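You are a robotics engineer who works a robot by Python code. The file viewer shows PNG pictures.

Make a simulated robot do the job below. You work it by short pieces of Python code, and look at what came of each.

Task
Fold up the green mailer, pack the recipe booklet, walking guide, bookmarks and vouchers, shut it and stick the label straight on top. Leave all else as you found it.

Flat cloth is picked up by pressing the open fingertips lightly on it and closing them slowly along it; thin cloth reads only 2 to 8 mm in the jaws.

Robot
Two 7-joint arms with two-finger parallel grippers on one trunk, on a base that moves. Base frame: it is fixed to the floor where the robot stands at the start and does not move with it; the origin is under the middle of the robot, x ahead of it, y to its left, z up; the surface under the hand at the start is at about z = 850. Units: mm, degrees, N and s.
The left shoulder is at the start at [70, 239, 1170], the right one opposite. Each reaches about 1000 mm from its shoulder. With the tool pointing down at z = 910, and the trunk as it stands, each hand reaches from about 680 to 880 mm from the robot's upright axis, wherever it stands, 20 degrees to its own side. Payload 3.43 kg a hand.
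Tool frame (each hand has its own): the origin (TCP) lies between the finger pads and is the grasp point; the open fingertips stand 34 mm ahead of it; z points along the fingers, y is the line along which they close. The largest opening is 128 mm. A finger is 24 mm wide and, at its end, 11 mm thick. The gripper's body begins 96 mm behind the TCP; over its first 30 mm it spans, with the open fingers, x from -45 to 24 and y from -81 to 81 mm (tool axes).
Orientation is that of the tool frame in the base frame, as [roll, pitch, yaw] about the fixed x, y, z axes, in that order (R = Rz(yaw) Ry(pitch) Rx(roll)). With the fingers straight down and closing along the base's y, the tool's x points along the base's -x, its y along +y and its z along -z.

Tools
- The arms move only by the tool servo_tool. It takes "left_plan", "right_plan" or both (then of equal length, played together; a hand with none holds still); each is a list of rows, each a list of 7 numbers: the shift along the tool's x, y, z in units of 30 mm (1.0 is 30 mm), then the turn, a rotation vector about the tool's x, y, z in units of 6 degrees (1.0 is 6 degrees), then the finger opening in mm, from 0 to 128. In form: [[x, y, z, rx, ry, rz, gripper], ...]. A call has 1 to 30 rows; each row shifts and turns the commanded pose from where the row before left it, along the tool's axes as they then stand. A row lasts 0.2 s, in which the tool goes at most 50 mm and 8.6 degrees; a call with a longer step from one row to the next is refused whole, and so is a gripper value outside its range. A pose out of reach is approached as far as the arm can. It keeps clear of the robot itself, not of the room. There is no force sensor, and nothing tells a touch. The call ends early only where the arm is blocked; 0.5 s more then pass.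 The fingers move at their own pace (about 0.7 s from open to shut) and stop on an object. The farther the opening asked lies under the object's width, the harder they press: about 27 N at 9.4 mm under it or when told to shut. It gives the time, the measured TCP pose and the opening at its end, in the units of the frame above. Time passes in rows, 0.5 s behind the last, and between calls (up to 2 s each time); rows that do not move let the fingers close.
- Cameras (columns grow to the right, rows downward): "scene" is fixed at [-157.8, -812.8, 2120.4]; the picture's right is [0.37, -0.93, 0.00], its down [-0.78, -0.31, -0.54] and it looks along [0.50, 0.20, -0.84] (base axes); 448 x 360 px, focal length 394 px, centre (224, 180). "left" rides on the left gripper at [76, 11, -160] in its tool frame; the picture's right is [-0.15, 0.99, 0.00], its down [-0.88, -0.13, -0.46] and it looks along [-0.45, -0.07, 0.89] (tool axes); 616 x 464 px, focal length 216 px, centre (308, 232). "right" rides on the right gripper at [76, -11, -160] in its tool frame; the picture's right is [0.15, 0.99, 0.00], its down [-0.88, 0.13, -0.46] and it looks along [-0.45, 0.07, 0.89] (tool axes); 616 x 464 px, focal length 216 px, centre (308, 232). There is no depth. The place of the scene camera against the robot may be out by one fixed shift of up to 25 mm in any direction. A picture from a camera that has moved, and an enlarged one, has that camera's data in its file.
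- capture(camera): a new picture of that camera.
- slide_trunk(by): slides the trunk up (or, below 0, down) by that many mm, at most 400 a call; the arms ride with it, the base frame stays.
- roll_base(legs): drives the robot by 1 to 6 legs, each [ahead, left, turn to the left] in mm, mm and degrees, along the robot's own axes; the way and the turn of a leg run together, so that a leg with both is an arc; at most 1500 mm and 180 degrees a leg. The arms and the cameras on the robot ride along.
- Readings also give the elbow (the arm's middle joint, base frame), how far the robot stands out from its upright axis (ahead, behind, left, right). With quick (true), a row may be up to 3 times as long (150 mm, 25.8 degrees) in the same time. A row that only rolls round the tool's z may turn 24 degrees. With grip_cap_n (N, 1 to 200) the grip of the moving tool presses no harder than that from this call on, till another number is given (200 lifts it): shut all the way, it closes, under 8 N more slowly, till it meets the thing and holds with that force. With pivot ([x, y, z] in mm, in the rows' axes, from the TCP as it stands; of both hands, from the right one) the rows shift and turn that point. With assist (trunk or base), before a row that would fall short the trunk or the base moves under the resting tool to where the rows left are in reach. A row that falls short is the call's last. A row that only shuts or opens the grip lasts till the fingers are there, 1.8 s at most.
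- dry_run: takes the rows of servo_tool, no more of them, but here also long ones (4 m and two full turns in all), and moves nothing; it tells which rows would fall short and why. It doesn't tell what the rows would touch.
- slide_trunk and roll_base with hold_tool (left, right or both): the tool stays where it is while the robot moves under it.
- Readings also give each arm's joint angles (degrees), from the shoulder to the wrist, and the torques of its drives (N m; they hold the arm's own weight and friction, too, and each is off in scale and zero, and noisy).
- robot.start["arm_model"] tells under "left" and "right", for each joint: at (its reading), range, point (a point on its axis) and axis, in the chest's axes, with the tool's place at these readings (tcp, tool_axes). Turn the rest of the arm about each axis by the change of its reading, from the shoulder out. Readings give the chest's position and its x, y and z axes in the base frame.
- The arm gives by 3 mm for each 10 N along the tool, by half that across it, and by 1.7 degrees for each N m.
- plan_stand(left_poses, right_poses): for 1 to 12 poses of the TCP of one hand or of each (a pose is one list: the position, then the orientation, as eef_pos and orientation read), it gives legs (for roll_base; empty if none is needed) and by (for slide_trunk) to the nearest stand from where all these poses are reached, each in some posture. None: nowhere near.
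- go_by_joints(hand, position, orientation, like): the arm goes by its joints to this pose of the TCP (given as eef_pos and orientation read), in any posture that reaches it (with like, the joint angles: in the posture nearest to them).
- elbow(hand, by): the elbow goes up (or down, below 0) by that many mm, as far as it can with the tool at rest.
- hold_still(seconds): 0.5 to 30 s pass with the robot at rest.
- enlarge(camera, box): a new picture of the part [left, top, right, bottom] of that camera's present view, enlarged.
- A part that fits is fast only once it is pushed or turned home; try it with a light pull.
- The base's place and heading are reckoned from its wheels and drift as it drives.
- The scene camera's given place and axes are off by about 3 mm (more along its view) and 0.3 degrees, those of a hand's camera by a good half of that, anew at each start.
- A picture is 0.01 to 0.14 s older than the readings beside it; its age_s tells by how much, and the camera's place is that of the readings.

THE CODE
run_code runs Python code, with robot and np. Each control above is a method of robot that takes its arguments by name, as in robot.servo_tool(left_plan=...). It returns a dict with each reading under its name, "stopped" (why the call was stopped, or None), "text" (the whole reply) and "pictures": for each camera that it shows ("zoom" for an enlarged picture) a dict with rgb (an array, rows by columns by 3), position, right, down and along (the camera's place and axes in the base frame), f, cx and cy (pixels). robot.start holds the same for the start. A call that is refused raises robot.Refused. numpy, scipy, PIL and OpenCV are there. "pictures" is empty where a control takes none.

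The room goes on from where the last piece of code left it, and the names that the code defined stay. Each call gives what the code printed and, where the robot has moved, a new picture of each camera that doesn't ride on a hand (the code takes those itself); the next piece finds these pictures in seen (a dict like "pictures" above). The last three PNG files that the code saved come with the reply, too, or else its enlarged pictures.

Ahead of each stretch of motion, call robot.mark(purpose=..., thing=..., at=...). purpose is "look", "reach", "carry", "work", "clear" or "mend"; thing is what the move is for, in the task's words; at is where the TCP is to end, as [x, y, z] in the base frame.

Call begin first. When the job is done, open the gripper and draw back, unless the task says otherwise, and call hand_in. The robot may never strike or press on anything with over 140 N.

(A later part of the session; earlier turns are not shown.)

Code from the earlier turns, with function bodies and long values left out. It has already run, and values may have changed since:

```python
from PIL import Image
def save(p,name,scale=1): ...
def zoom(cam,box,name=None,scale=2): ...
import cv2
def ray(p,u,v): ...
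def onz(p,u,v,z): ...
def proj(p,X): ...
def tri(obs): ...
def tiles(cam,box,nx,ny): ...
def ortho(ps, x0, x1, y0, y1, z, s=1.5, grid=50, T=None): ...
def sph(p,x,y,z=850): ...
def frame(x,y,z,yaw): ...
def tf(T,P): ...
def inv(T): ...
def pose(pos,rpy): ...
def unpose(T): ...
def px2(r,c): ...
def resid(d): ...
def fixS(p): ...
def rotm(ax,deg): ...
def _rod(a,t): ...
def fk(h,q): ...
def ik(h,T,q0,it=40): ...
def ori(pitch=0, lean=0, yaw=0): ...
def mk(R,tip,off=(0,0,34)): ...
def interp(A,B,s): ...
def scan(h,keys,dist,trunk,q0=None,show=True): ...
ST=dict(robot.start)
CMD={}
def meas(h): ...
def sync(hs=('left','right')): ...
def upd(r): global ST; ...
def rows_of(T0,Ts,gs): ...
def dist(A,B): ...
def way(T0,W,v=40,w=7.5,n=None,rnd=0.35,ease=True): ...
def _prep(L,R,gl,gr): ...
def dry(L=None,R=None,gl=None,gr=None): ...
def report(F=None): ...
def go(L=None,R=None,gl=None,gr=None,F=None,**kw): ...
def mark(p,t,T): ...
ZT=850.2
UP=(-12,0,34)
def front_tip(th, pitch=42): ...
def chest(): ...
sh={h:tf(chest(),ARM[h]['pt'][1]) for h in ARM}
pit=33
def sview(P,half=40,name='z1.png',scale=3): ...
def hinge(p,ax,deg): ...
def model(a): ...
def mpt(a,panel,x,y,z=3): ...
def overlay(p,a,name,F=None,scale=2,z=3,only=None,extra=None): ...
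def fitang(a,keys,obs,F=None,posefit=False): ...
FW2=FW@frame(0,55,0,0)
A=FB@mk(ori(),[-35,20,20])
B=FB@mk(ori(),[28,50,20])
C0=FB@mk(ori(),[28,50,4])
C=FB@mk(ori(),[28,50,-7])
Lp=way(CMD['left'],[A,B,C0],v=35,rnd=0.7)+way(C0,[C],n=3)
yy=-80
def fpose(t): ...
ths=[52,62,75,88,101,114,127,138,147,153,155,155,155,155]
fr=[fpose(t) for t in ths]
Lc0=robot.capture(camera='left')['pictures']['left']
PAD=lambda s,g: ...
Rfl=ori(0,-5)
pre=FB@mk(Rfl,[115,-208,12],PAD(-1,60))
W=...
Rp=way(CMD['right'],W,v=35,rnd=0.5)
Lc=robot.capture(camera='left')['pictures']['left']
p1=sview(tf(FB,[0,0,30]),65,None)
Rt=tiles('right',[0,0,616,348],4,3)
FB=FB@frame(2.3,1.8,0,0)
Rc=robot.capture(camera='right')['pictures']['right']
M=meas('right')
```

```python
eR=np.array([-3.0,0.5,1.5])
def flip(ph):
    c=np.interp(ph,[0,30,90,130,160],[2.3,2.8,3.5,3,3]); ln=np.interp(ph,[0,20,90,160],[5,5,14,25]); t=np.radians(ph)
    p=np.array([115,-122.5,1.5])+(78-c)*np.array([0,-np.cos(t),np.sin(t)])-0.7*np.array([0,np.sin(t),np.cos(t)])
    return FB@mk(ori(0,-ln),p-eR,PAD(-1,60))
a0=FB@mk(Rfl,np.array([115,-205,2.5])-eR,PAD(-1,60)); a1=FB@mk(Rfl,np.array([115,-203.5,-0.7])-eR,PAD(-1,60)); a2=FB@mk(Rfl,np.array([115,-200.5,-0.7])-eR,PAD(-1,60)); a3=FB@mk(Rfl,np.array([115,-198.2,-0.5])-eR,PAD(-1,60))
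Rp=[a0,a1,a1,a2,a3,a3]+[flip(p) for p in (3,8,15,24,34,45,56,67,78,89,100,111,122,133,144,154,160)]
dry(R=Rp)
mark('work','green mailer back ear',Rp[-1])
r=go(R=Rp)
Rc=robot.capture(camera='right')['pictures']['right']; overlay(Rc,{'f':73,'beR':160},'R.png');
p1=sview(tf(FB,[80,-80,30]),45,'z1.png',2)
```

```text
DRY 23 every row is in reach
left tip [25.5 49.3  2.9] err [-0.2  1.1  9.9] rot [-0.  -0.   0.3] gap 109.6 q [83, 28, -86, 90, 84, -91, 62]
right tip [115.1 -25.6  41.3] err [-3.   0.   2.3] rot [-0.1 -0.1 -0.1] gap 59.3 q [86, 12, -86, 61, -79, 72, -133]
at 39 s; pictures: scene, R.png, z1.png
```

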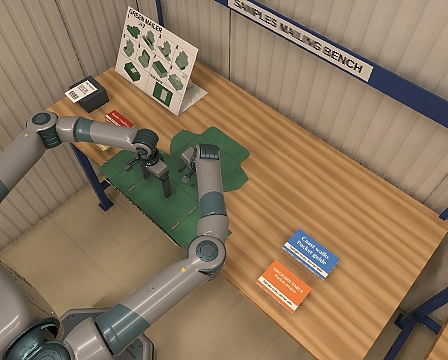

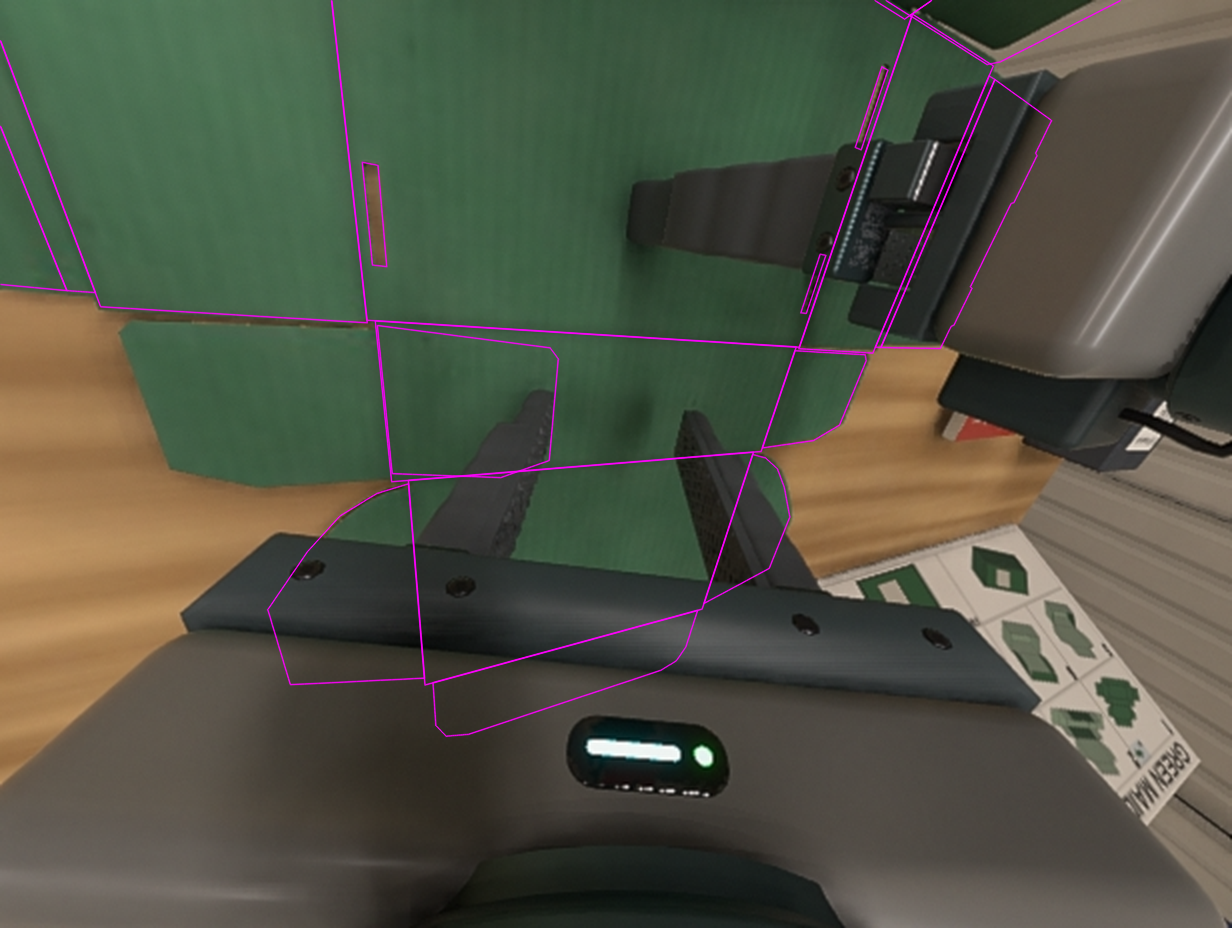

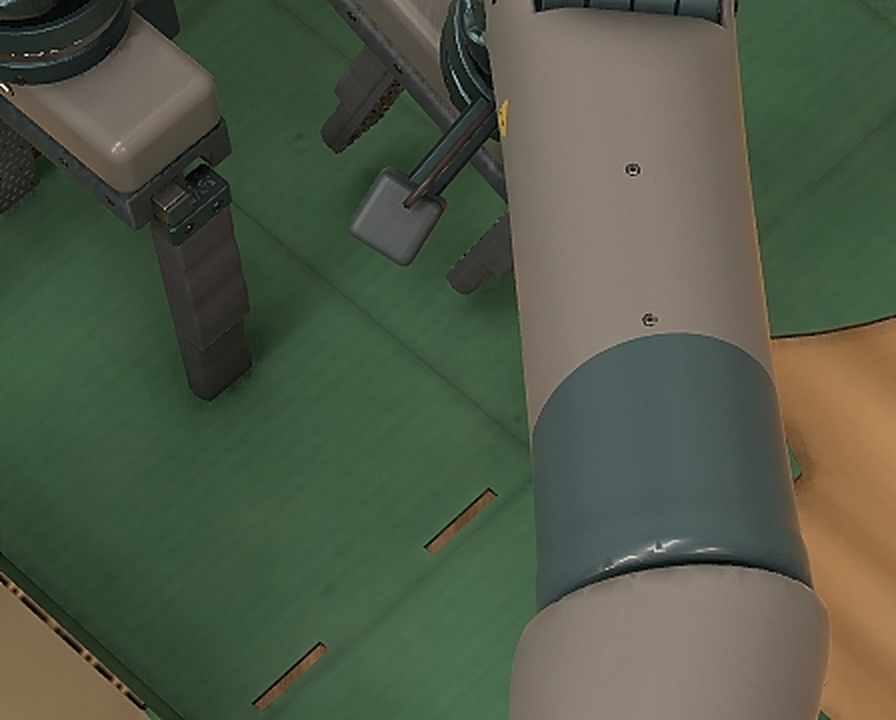

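```python
fitang({'beR':10},['beR'],[(Rc,2,120,334,'beR',89,-200.5,3),(Rc,2,170,468,'beR',141.5,-200.5,3),(Rc,2,263,488,'beR',154,-176,3)])
z=zoom('right',[45,130,205,250]); overlay(z,{'f':73,'beR':0},'R.png');
z2=zoom('left',[80,250,180,325]); overlay(z2,{'f':73,'beR':0},'L.png');
```

```text
fit {'beR': 3.8} res mm [-1.4 -1.6 -1.5 -0.8 -4.1 -1.2]
at 39 s; pictures: R.png, L.png
```

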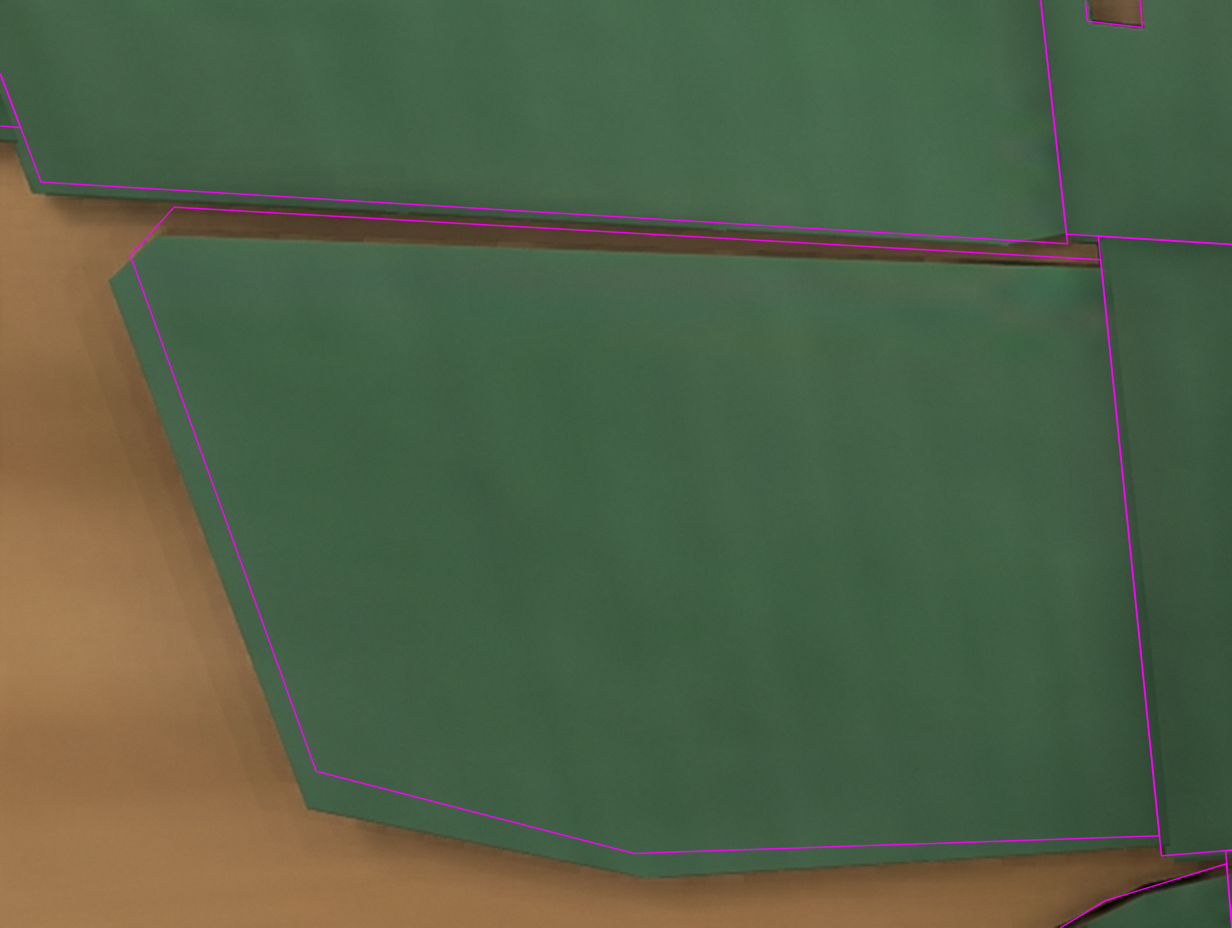

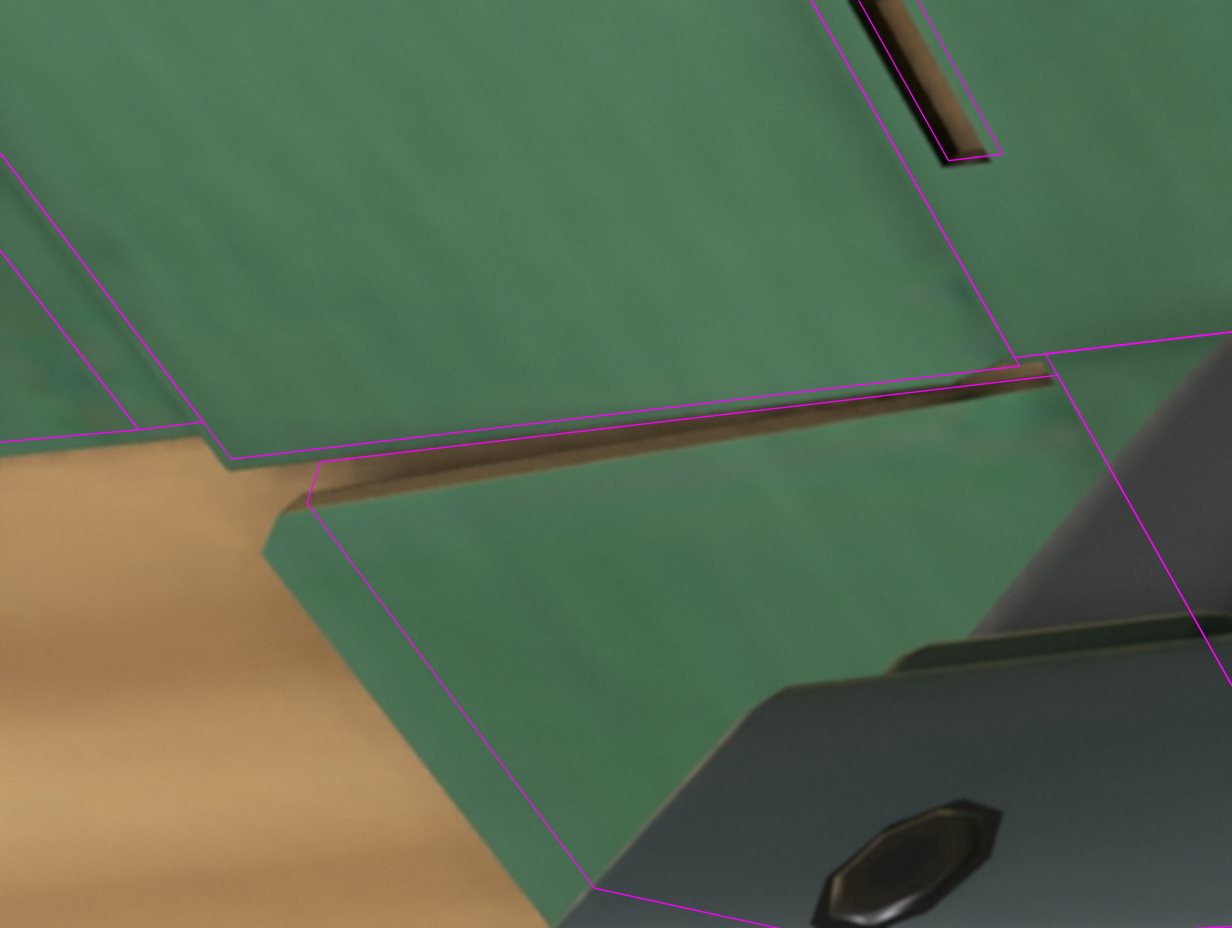

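```python
def flip2(ph):
    ln=np.interp(ph,[6,10,22,60,110,160],[10,14,35,35,28,25]); d=np.interp(ph,[6,14,24,50],[5.5,6,10,25]); c=np.interp(ph,[6,10,22,45],[3,3.5,3.5,0])
    t=np.radians(ph); e=np.array([0,-np.cos(t),np.sin(t)]); n=np.array([0,np.sin(t),np.cos(t)]); Hh=np.array([115,-122.8,1.5])
    zt=np.array([0,np.sin(np.radians(ln)),-np.cos(np.radians(ln))])
    p=Hh+(78-c)*e-1.5*n+d*zt if ph+ln<=90 else Hh+(78-d)*e-1.5*n
    return FB@mk(ori(0,-ln),p-eR,PAD(-1,60))
R10=ori(0,-10)
W=[FB@mk(ori(0,-15),[118,-200,42],PAD(-1,60)),FB@mk(R10,np.array([115,-210,22])-eR,PAD(-1,60)),FB@mk(R10,np.array([115,-207,3])-eR,PAD(-1,60))]
b1=FB@mk(R10,np.array([115,-203,1.3])-eR,PAD(-1,60)); b2=FB@mk(R10,np.array([115,-199,1.3])-eR,PAD(-1,60))
Rp=way(CMD['right'],W,v=35,rnd=0.4)+[b1,b2]+[flip2(p) for p in (6,10,14,18,22,28,36,45)]
print([tf(inv(FB)@flip2(p),PAD(-1,60))[1:].round(1).tolist() for p in (6,10,14,18,22,28,36,45,55,70)])
dry(R=Rp)
mark('mend','green mailer back ear',Rp[-1])
r=go(R=Rp)
Rc=robot.capture(camera='right')['pictures']['right']; overlay(Rc,{'f':73,'beR':45},'R.png');
```

```text
[[-197.1, 0.9], [-195.5, 5.9], [-193.8, 11.0], [-191.0, 14.9], [-187.7, 19.0], [-183.5, 24.0], [-176.5, 30.0], [-166.8, 36.0], [-154.9, 42.6], [-142.8, 49.3]]
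DRY 17 every row is in reach
left tip [25.6 49.3  2.9] err [-0.1  1.1  9.9] rot [-0.  -0.   0.3] gap 109.9 q [84, 28, -86, 90, 84, -91, 62]
right tip [ 115.6 -142.1   55.3] err [-2.3  0.1  2.2] rot [-0.   0.2  0. ] gap 59.8 q [82, 28, -81, 69, -71, 71, -144]
at 43 s; pictures: scene, R.png
```

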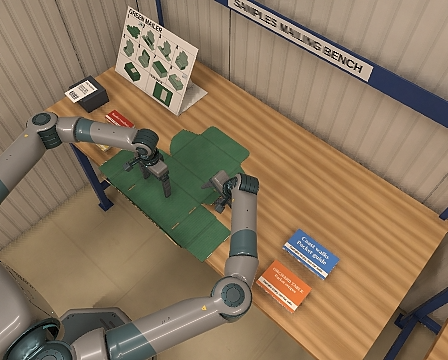

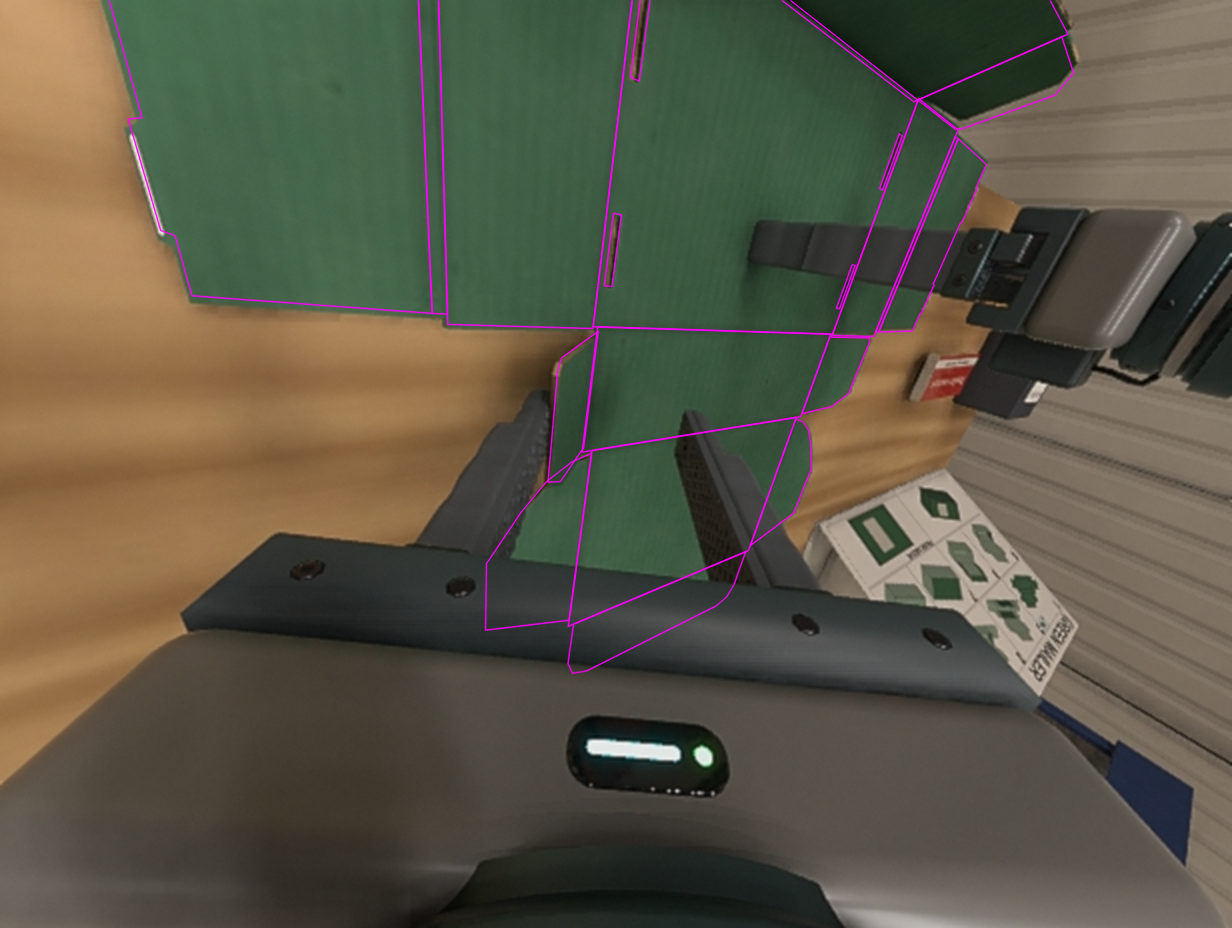

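```python
import itertools
def handpts(h,g):
    P={}; sy=11 if h=='left' else -11
    P['fing']=[(x,s*(g/2+t),z) for x in(-12,12) for s in(-1,1) for z,ts in((34,(0,9)),(10,(0,11)),(-8,(0,17)),(-50,(0,17)),(-96,(0,17))) for t in ts]
    w=max(70,g/2+17)
    P['body']=[(x,y,z) for x in(-24,0,24) for y in np.linspace(-w,w,7) for z in(-96,-126,-150)]+[(-45,y,z) for y in(-35,0,35) for z in(-100,-126,-160)]
    P['cam']=[(82+a,sy+b,-176+c) for a in(-22,22) for b in(-22,22) for c in(-22,22)]
    P['wrist']=[(58*np.cos(a),58*np.sin(a),z) for a in np.linspace(0,6.28,9)[:-1] for z in(-190,-236,-280)]
    return {k:np.array(v,float) for k,v in P.items()}
def lowest(h,T,g): return {k:round(float(tf(inv(FB)@T,v)[:,2].min())) for k,v in handpts(h,g).items()}
def panel_dist(h,T,g,a,skip=()):
    out={}
    for k,(M,poly) in model(a).items():
        if k.startswith('slot') or k in skip: continue
        c=np.array(poly,np.float32)
        for part,v in handpts(h,g).items():
            Q=tf(inv(M)@inv(FB)@T,v)
            d=min(np.hypot(max(0,-cv2.pointPolygonTest(c,(float(q[0]),float(q[1])),True)),q[2]-1.5) for q in Q)
            if d<12: out[part+'-'+k]=round(float(d))
    return out
def pinch(th,ph,be,pin=(122,-181),deep=18,err=None):
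    E=model({'b':th,'beR':ph})['beR'][0]; b=np.radians(be)
    R=np.array([[-np.cos(b),-np.sin(b),0],[0,0,1],[-np.sin(b),np.cos(b),0]]).T
    T=E@mk(R,[pin[0],pin[1],1.5],(0,0,34-deep)); T[:3,3]-=(eR if err is None else err)
    return FB@T
TH=[0,10,25,40,55,70,85,95,110,125,140]; PH=[78,76,68,54,38,22,6,0,-2,-7,-12]; BE=[0,0,5,14,24,34,42,46,49,50,50]
def raise_pose(t): return pinch(t,np.interp(t,TH,PH),np.interp(t,TH,BE))
def Lhold(p,z=None,x=13.7,y=48.2): return FB@mk(ori(p),[x,y,np.interp(p,[0,42],[-7,-4.5]) if z is None else z],(12,0,34))
for t in TH:
    T=raise_pose(t); a={'f':73,'b':t,'beR':np.interp(t,TH,PH),'l':-3}
    print(t,lowest('right',T,3),int(np.linalg.norm(tf(T,[0,0,-236])-sh['right'])),panel_dist('right',T,3,a,('beR',)),'L',panel_dist('left',Lhold(min(42,t*0.6)),110,a,('base','sL')))
deep=[flip2(p) for p in (56,68,80,92,104,116,128,140,151,160,163)]
dry(R=deep+[flip2(120),flip2(80)]+[raise_pose(t) for t in range(0,141,10)],L=[CMD['left']]*13+[Lhold(min(42,t*0.6)) for t in range(0,141,10)])
```

```text
0 {'fing': 37, 'body': 152, 'cam': 216, 'wrist': 246} 693 {} L {}
10 {'fing': 41, 'body': 149, 'cam': 199, 'wrist': 242} 640 {} L {}
25 {'fing': 42, 'body': 131, 'cam': 167, 'wrist': 217} 582 {} L {}
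40 {'fing': 38, 'body': 104, 'cam': 126, 'wrist': 180} 565 {} L {}
55 {'fing': 29, 'body': 81, 'cam': 87, 'wrist': 145} 586 {} L {}
70 {'fing': 22, 'body': 77, 'cam': 68, 'wrist': 133} 621 {} L {}
85 {'fing': 19, 'body': 92, 'cam': 76, 'wrist': 137} 644 {} L {}
95 {'fing': 18, 'body': 97, 'cam': 89, 'wrist': 147} 630 {} L {}
110 {'fing': 14, 'body': 80, 'cam': 93, 'wrist': 147} 578 {} L {}
125 {'fing': 13, 'body': 61, 'cam': 96, 'wrist': 133} 541 {'fing-sR': 12} L {}
140 {'fing': 13, 'body': 42, 'cam': 98, 'wrist': 114} 510 {'fing-sR': 11} L {'fing-l': 12, 'body-l': 0, 'wrist-t': 12, 'fing-dL': 12, 'body-dL': 0}
DRY 28 right hand would fall short: row 20, 21, 22, 23, 24, 25, 26, 27, 28 (row 20: joint 7 at its end (1 is at the shoulder); short by 7.0 mm and 8.0 degrees; another posture of the arm reaches the last pose; with assist the robot looks for a place from which the rows are in reach)
at 43 s; pictures: scene
```

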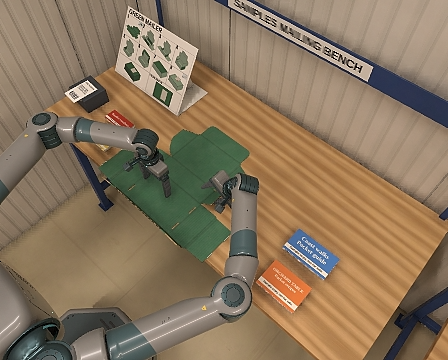

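```python
RZ=lambda d:frame(0,0,0,d)
def raise_pose(t): return pinch(t,np.interp(t,TH,PH),np.interp(t,TH,BE))@RZ(180)
for t in TH:
    T=raise_pose(t); a={'f':73,'b':t,'beR':np.interp(t,TH,PH),'l':-3}
    print(t,lowest('right',T,3),panel_dist('right',T,3,a,('beR',)))
above=raise_pose(0)@frame(0,0,-45,0)
rise=way(deep[-1],[flip2(135),flip2(105),FB@mk(ori(0,-15),[120,-118,102])],n=5)
roll=[interp(rise[-1],above@RZ(180),s)@RZ(180*s) for s in np.linspace(0,1,10)[1:]]
print(dist(roll[-1],above),dist(roll[0],roll[1]))
dry(R=deep[::3]+rise+roll[1::2]+[above]+[raise_pose(t) for t in range(0,141,10)])
```

```text
0 {'fing': 37, 'body': 152, 'cam': 221, 'wrist': 246} {}
10 {'fing': 41, 'body': 149, 'cam': 233, 'wrist': 242} {}
25 {'fing': 42, 'body': 131, 'cam': 231, 'wrist': 217} {}
40 {'fing': 38, 'body': 104, 'cam': 214, 'wrist': 180} {}
55 {'fing': 29, 'body': 81, 'cam': 196, 'wrist': 145} {}
70 {'fing': 22, 'body': 75, 'cam': 191, 'wrist': 133} {}
85 {'fing': 19, 'body': 82, 'cam': 198, 'wrist': 136} {}
95 {'fing': 18, 'body': 89, 'cam': 200, 'wrist': 147} {}
110 {'fing': 14, 'body': 80, 'cam': 185, 'wrist': 147} {}
125 {'fing': 13, 'body': 61, 'cam': 161, 'wrist': 133} {'fing-sR': 12}
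140 {'fing': 13, 'body': 42, 'cam': 129, 'wrist': 114} {'fing-sR': 11}
(np.float64(0.0), np.float64(1.2470177621460641e-14)) (np.float64(3.1911301858474213), np.float64(20.002749326029917))
DRY 29 every row is in reach
at 43 s; pictures: scene
```

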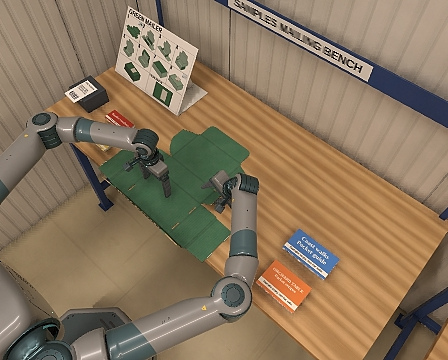

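```python
above=raise_pose(0)@frame(0,0,-52,0); ab0=above@RZ(180)
mark('work','green mailer back ear',deep[-1])
r=go(R=deep+[deep[-1]])
Rc0=robot.capture(camera='right')['pictures']['right']; overlay(Rc0,{'f':73,'beR':163},'R0.png',scale=1.5);
mark('reach','green mailer back ear',above)
rise=way(deep[-1],[flip2(135),flip2(100),ab0],n=6)
r=go(R=rise+[ab0@RZ(22.5*i) for i in range(1,9)],gr=[60]*6+[44])
Rc=robot.capture(camera='right')['pictures']['right']; overlay(Rc,{'f':73,'beR':78},'R.png');
Lc=robot.capture(camera='left')['pictures']['left']; overlay(Lc,{'f':73,'beR':78},'L.png');
```

```text
left tip [25.6 49.3  2.9] err [-0.1  1.1  9.9] rot [-0.  -0.   0.2] gap 109.9 q [84, 28, -86, 90, 84, -91, 62]
right tip [114.6 -45.3  31.8] err [-3.4  0.5  2.2] rot [0.2 0.  0.1] gap 59.6 q [85, 14, -86, 62, -78, 72, -134]
left tip [25.6 49.3  2.9] err [-0.1  1.1  9.9] rot [-0.  -0.   0.2] gap 109.9 q [84, 28, -86, 90, 84, -91, 62]
right tip [ 124.2 -141.2   90.4] err [-0.7  1.4  0.5] rot [-0.   0.1  0. ] gap 43.3 q [100, 17, -103, 62, -68, 77, 43]
at 50 s; pictures: scene, R0.png, R.png, L.png
```

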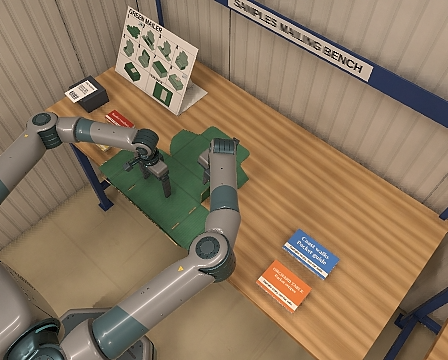

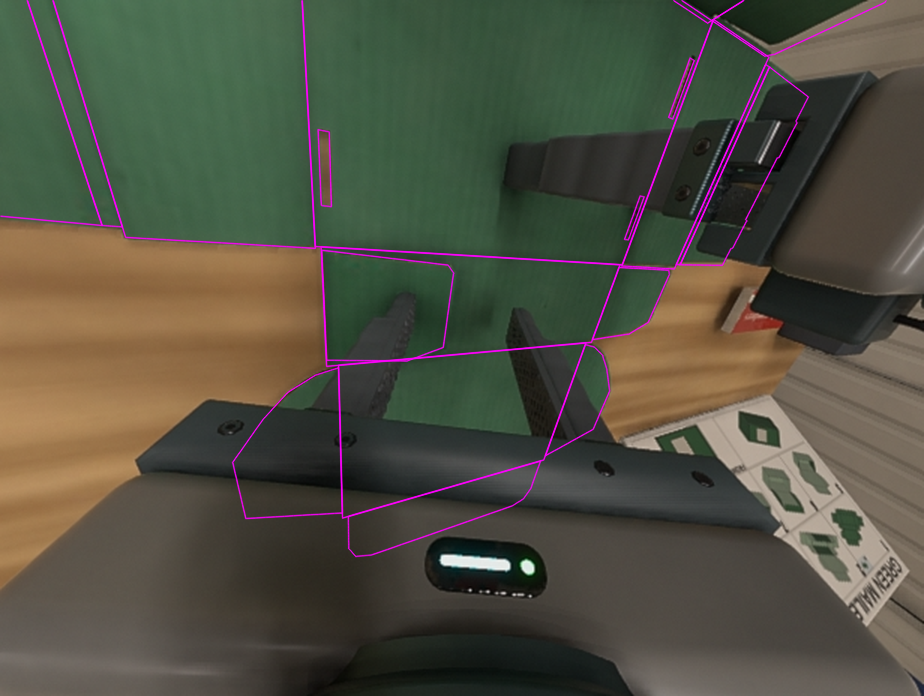

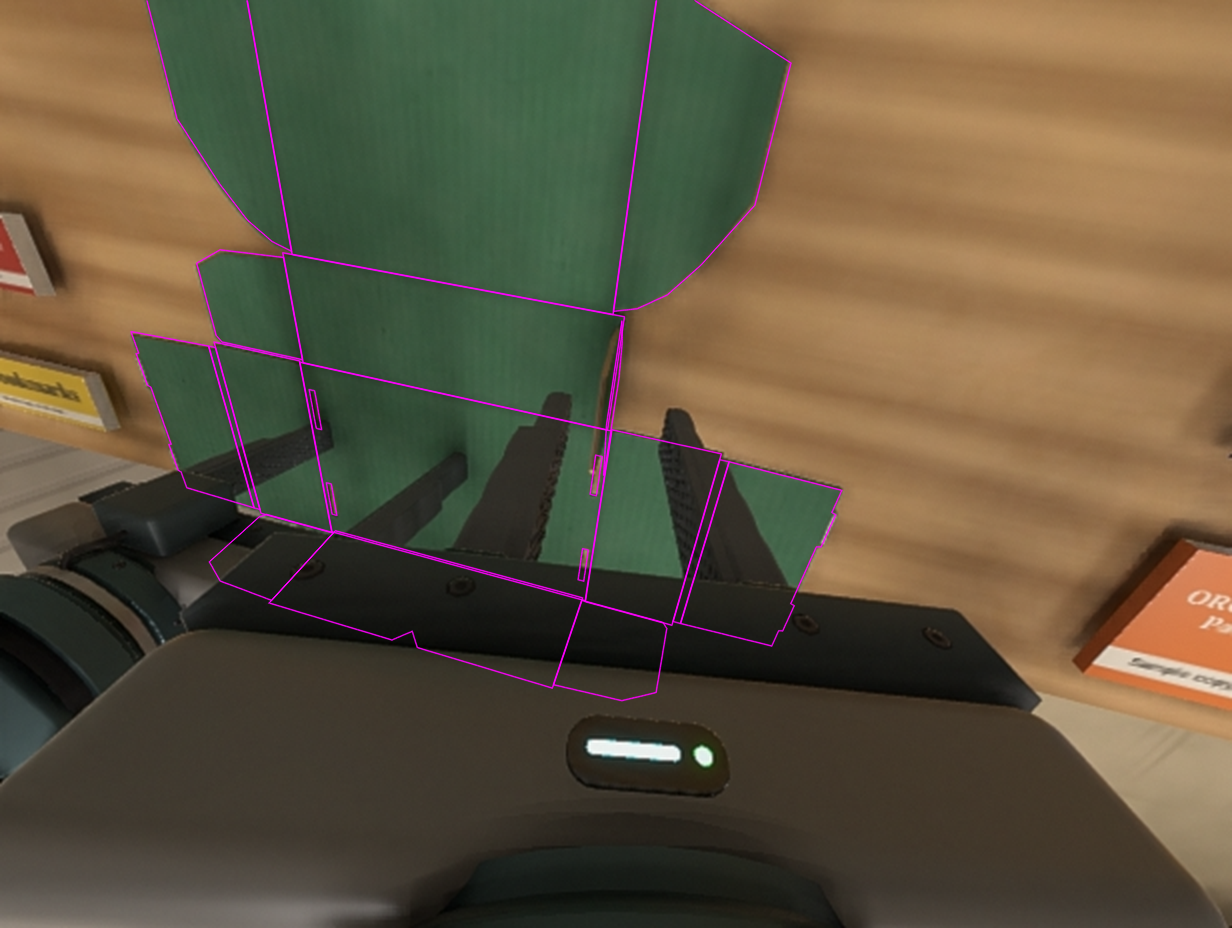

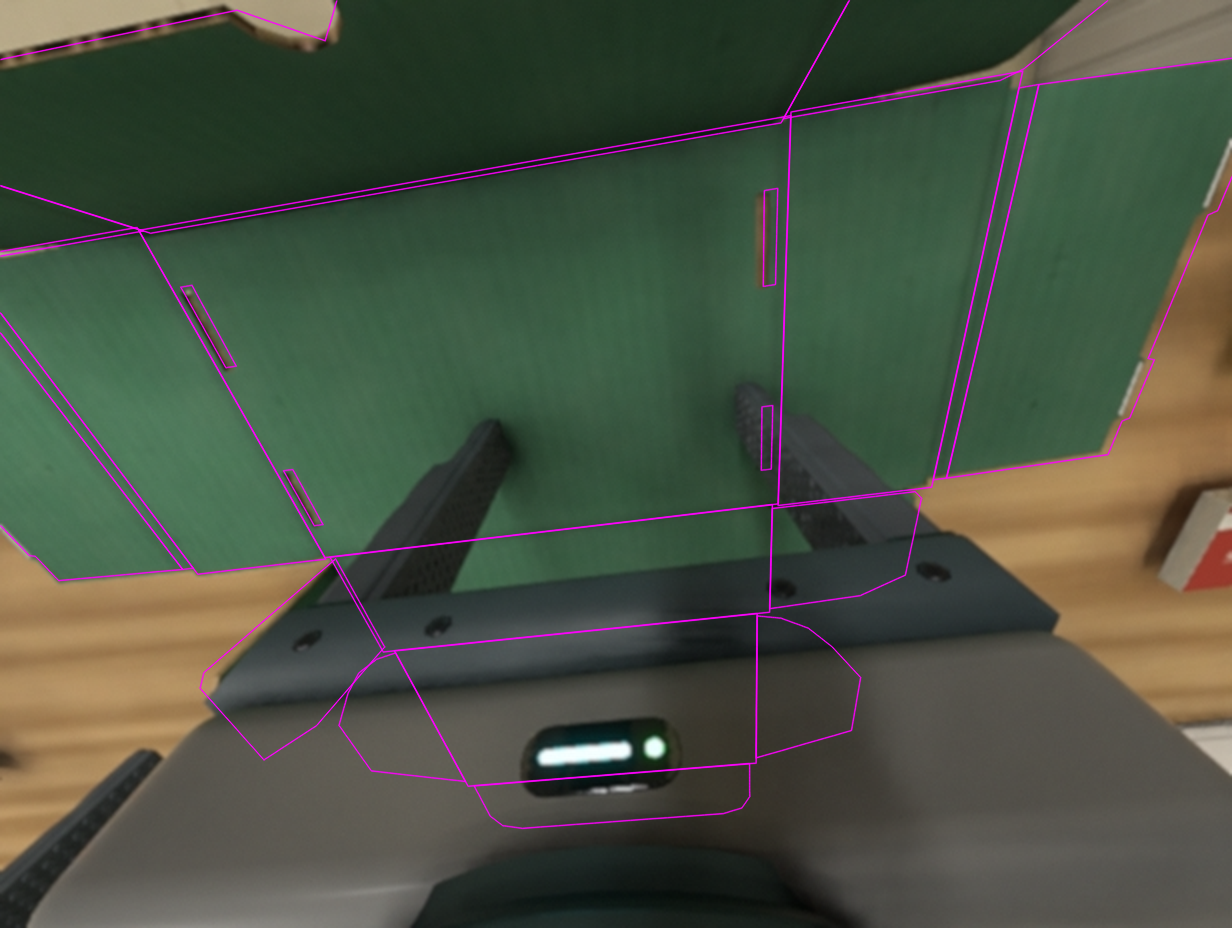

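```python
eR=np.array([-1.8,1.0,1.0]); PH=[83,79,69,54,38,22,6,0,-2,-7,-12]
P0=raise_pose(0)
mark('reach','green mailer back ear',P0)
Rp=way(CMD['right'],[P0],n=4)+[P0,P0]
r=go(R=Rp,gr=[44,40,30,20,0,0],grip_cap_n=12)
ts=[2,7,13,19,25,31,37,43,49,54,58]
Rp=[raise_pose(t) for t in ts]; Lp=[Lhold(min(42,t*0.6)) for t in ts]
print(max(dist(a,b)[1] for a,b in zip(Rp[:-1],Rp[1:])))
mark('work','green mailer back wall',raise_pose(140))
r=go(R=Rp,L=Lp)
p1=sview(tf(FB,[100,-20,80]),70,None); overlay(p1,{'f':73,'b':58,'beR':35},'z1.png',scale=3);
Rc=robot.capture(camera='right')['pictures']['right']; overlay(Rc,{'f':73,'b':58,'beR':35},'R.png');
```

```text
left tip [25.7 49.1  2.9] err [0.  0.9 9.9] rot [-0.  -0.   0.2] gap 109.5 q [84, 28, -86, 90, 84, -91, 62]
right tip [ 122.6 -129.1   42.1] err [-1.3 -0.3  1.9] rot [ 0.1 -0.2  0.1] gap 2.5 q [97, 13, -106, 61, -72, 76, 46]
7.578589138001332
left tip [21.9 48.1  9.6] err [-1.8  0.1  7.6] rot [-0.  -0.3 -0.5] gap 110.1 q [80, 36, -92, 121, 44, -85, 87]
right tip [  83.6 -161.3   43.2] err [ 2.5 -3.1  2.4] rot [ 0.9 -0.1 -1.3] gap 11.9 q [81, 43, -90, 91, -67, 40, -6]
at 55 s; pictures: scene, z1.png, R.png
```

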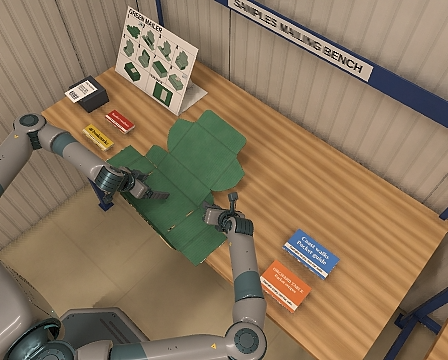

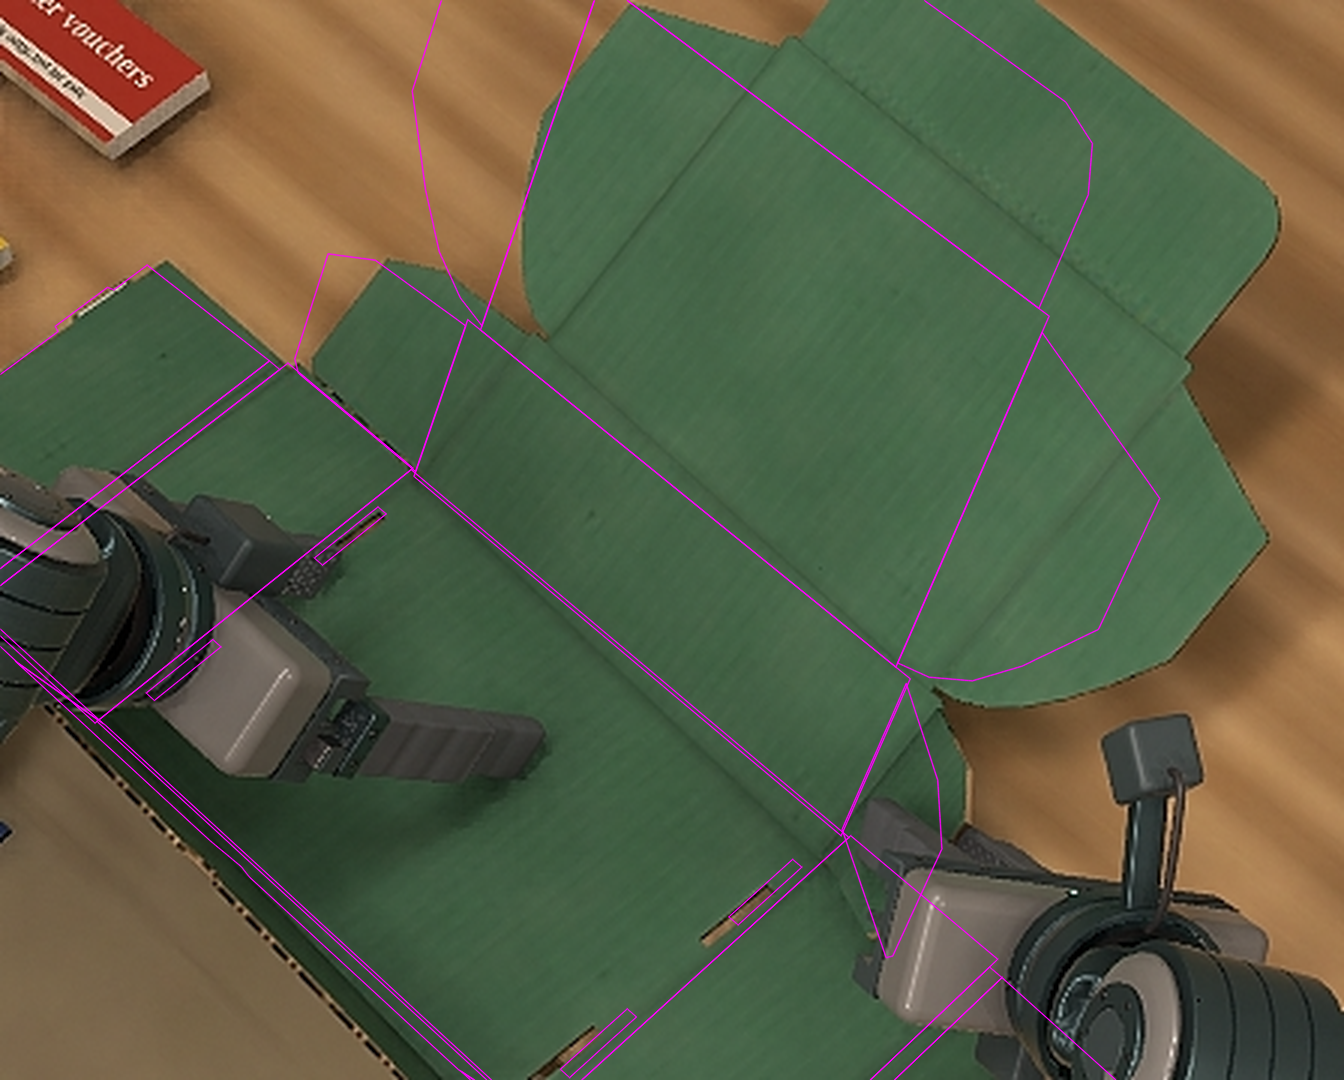

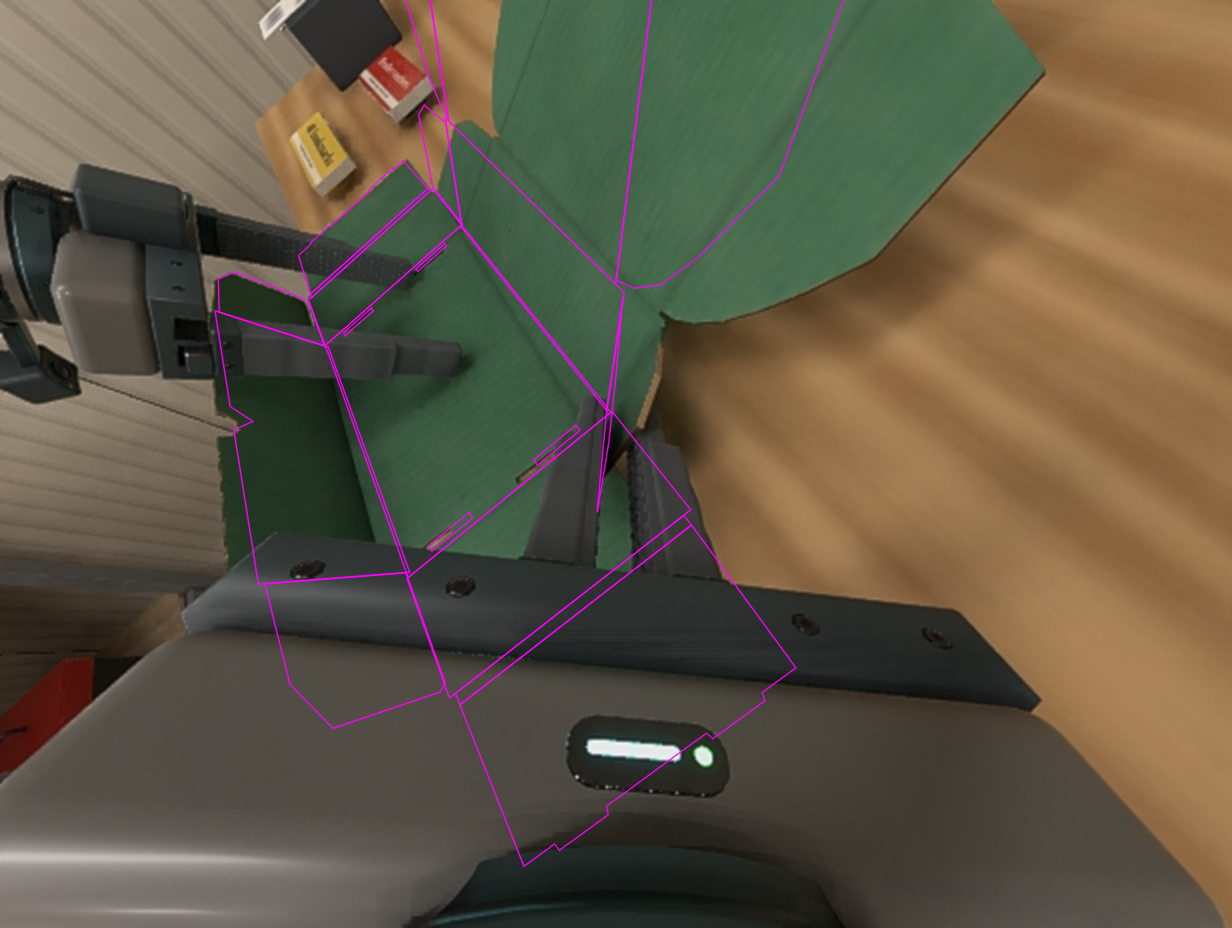

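```python
obs=[(p1,3,383,512,'base',60.5,119.5,3),(p1,3,771,888,'base',60.5,-119.5,3),(p1,3,704,942,'base',26.5,-119.5,3),(p1,3,593,1030,'base',-26.5,-119.5,3),(p1,3,165,262,'iL',76,287,3),
(p1,3,386,260,'beL',141.5,200,3),(p1,3,787,37,'l',320,115.5,3),(p1,3,1191,368,'l',320,-115.5,3),(p1,3,1269,539,'dR',288,-184.5,3),(p1,3,1170,661,'dR',229,-184.5,3),(p1,3,632,6,'dL',288,184.5,3),(p1,3,938,703,'b',160,-123,3),
(Rc,2,1044,72,'dR',288,-184.5,3),(Rc,2,875,258,'dR',229,-184.5,3),(Rc,2,662,322,'b',160,-123,3),(Rc,2,458,121,'beL',141.5,200,3),(Rc,2,659,372,'beR',154,-176,1.5),(Rc,2,640,428,'beR',141.5,-200,1.5),(Rc,2,519,481,'base',26.5,-119.5,3),(p1,3,967,765,'beR',154,-176,1.5)]
v=fitang({'b':30,'l':0,'beR':50},['b','l','beR'],obs,posefit=True)
print(ST['left_joint torques'],ST['right_joint torques'])
G=FB@frame(v[-3],v[-2],0,v[-1]); a={'f':73,'b':v[0],'l':v[1],'beR':v[2]}
overlay(Rc,a,'R.png',F=G); z=zoom('right',[270,150,390,240],'z1.png'); 
Lc=robot.capture(camera='left')['pictures']['left']; overlay(Lc,a,'L.png',F=G);
```

```text
fit {'b': 31.2, 'l': -2.5, 'beR': 39.8, 'x': -8.3, 'y': 2.1, 'yaw': -3.2} res mm [-0.8  1.3  0.1  0.9 -0.1  1.3  1.1  1.2 -0.2 -1.6 -0.2 -0.6  1.4 -1.8
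  2.1 -0.2  1.4  1.3  0.8  1.4 -1.  -1.9  1.9  0.9 -1.4 -0.4 -2.3 -0.4
  0.5 -1.7 -1.9  1.  -0.7 -0.4 -0.6 -2.5 -1.5 -2.7  2.1  3.4]
[11.34, 2.05, 5.32, -0.11, 0.59, -0.09, -0.22] [15.75, -0.17, 11.59, 5.36, 0.6, 0.89, -0.47]
at 55 s; pictures: R.png, z1.png, L.png
```

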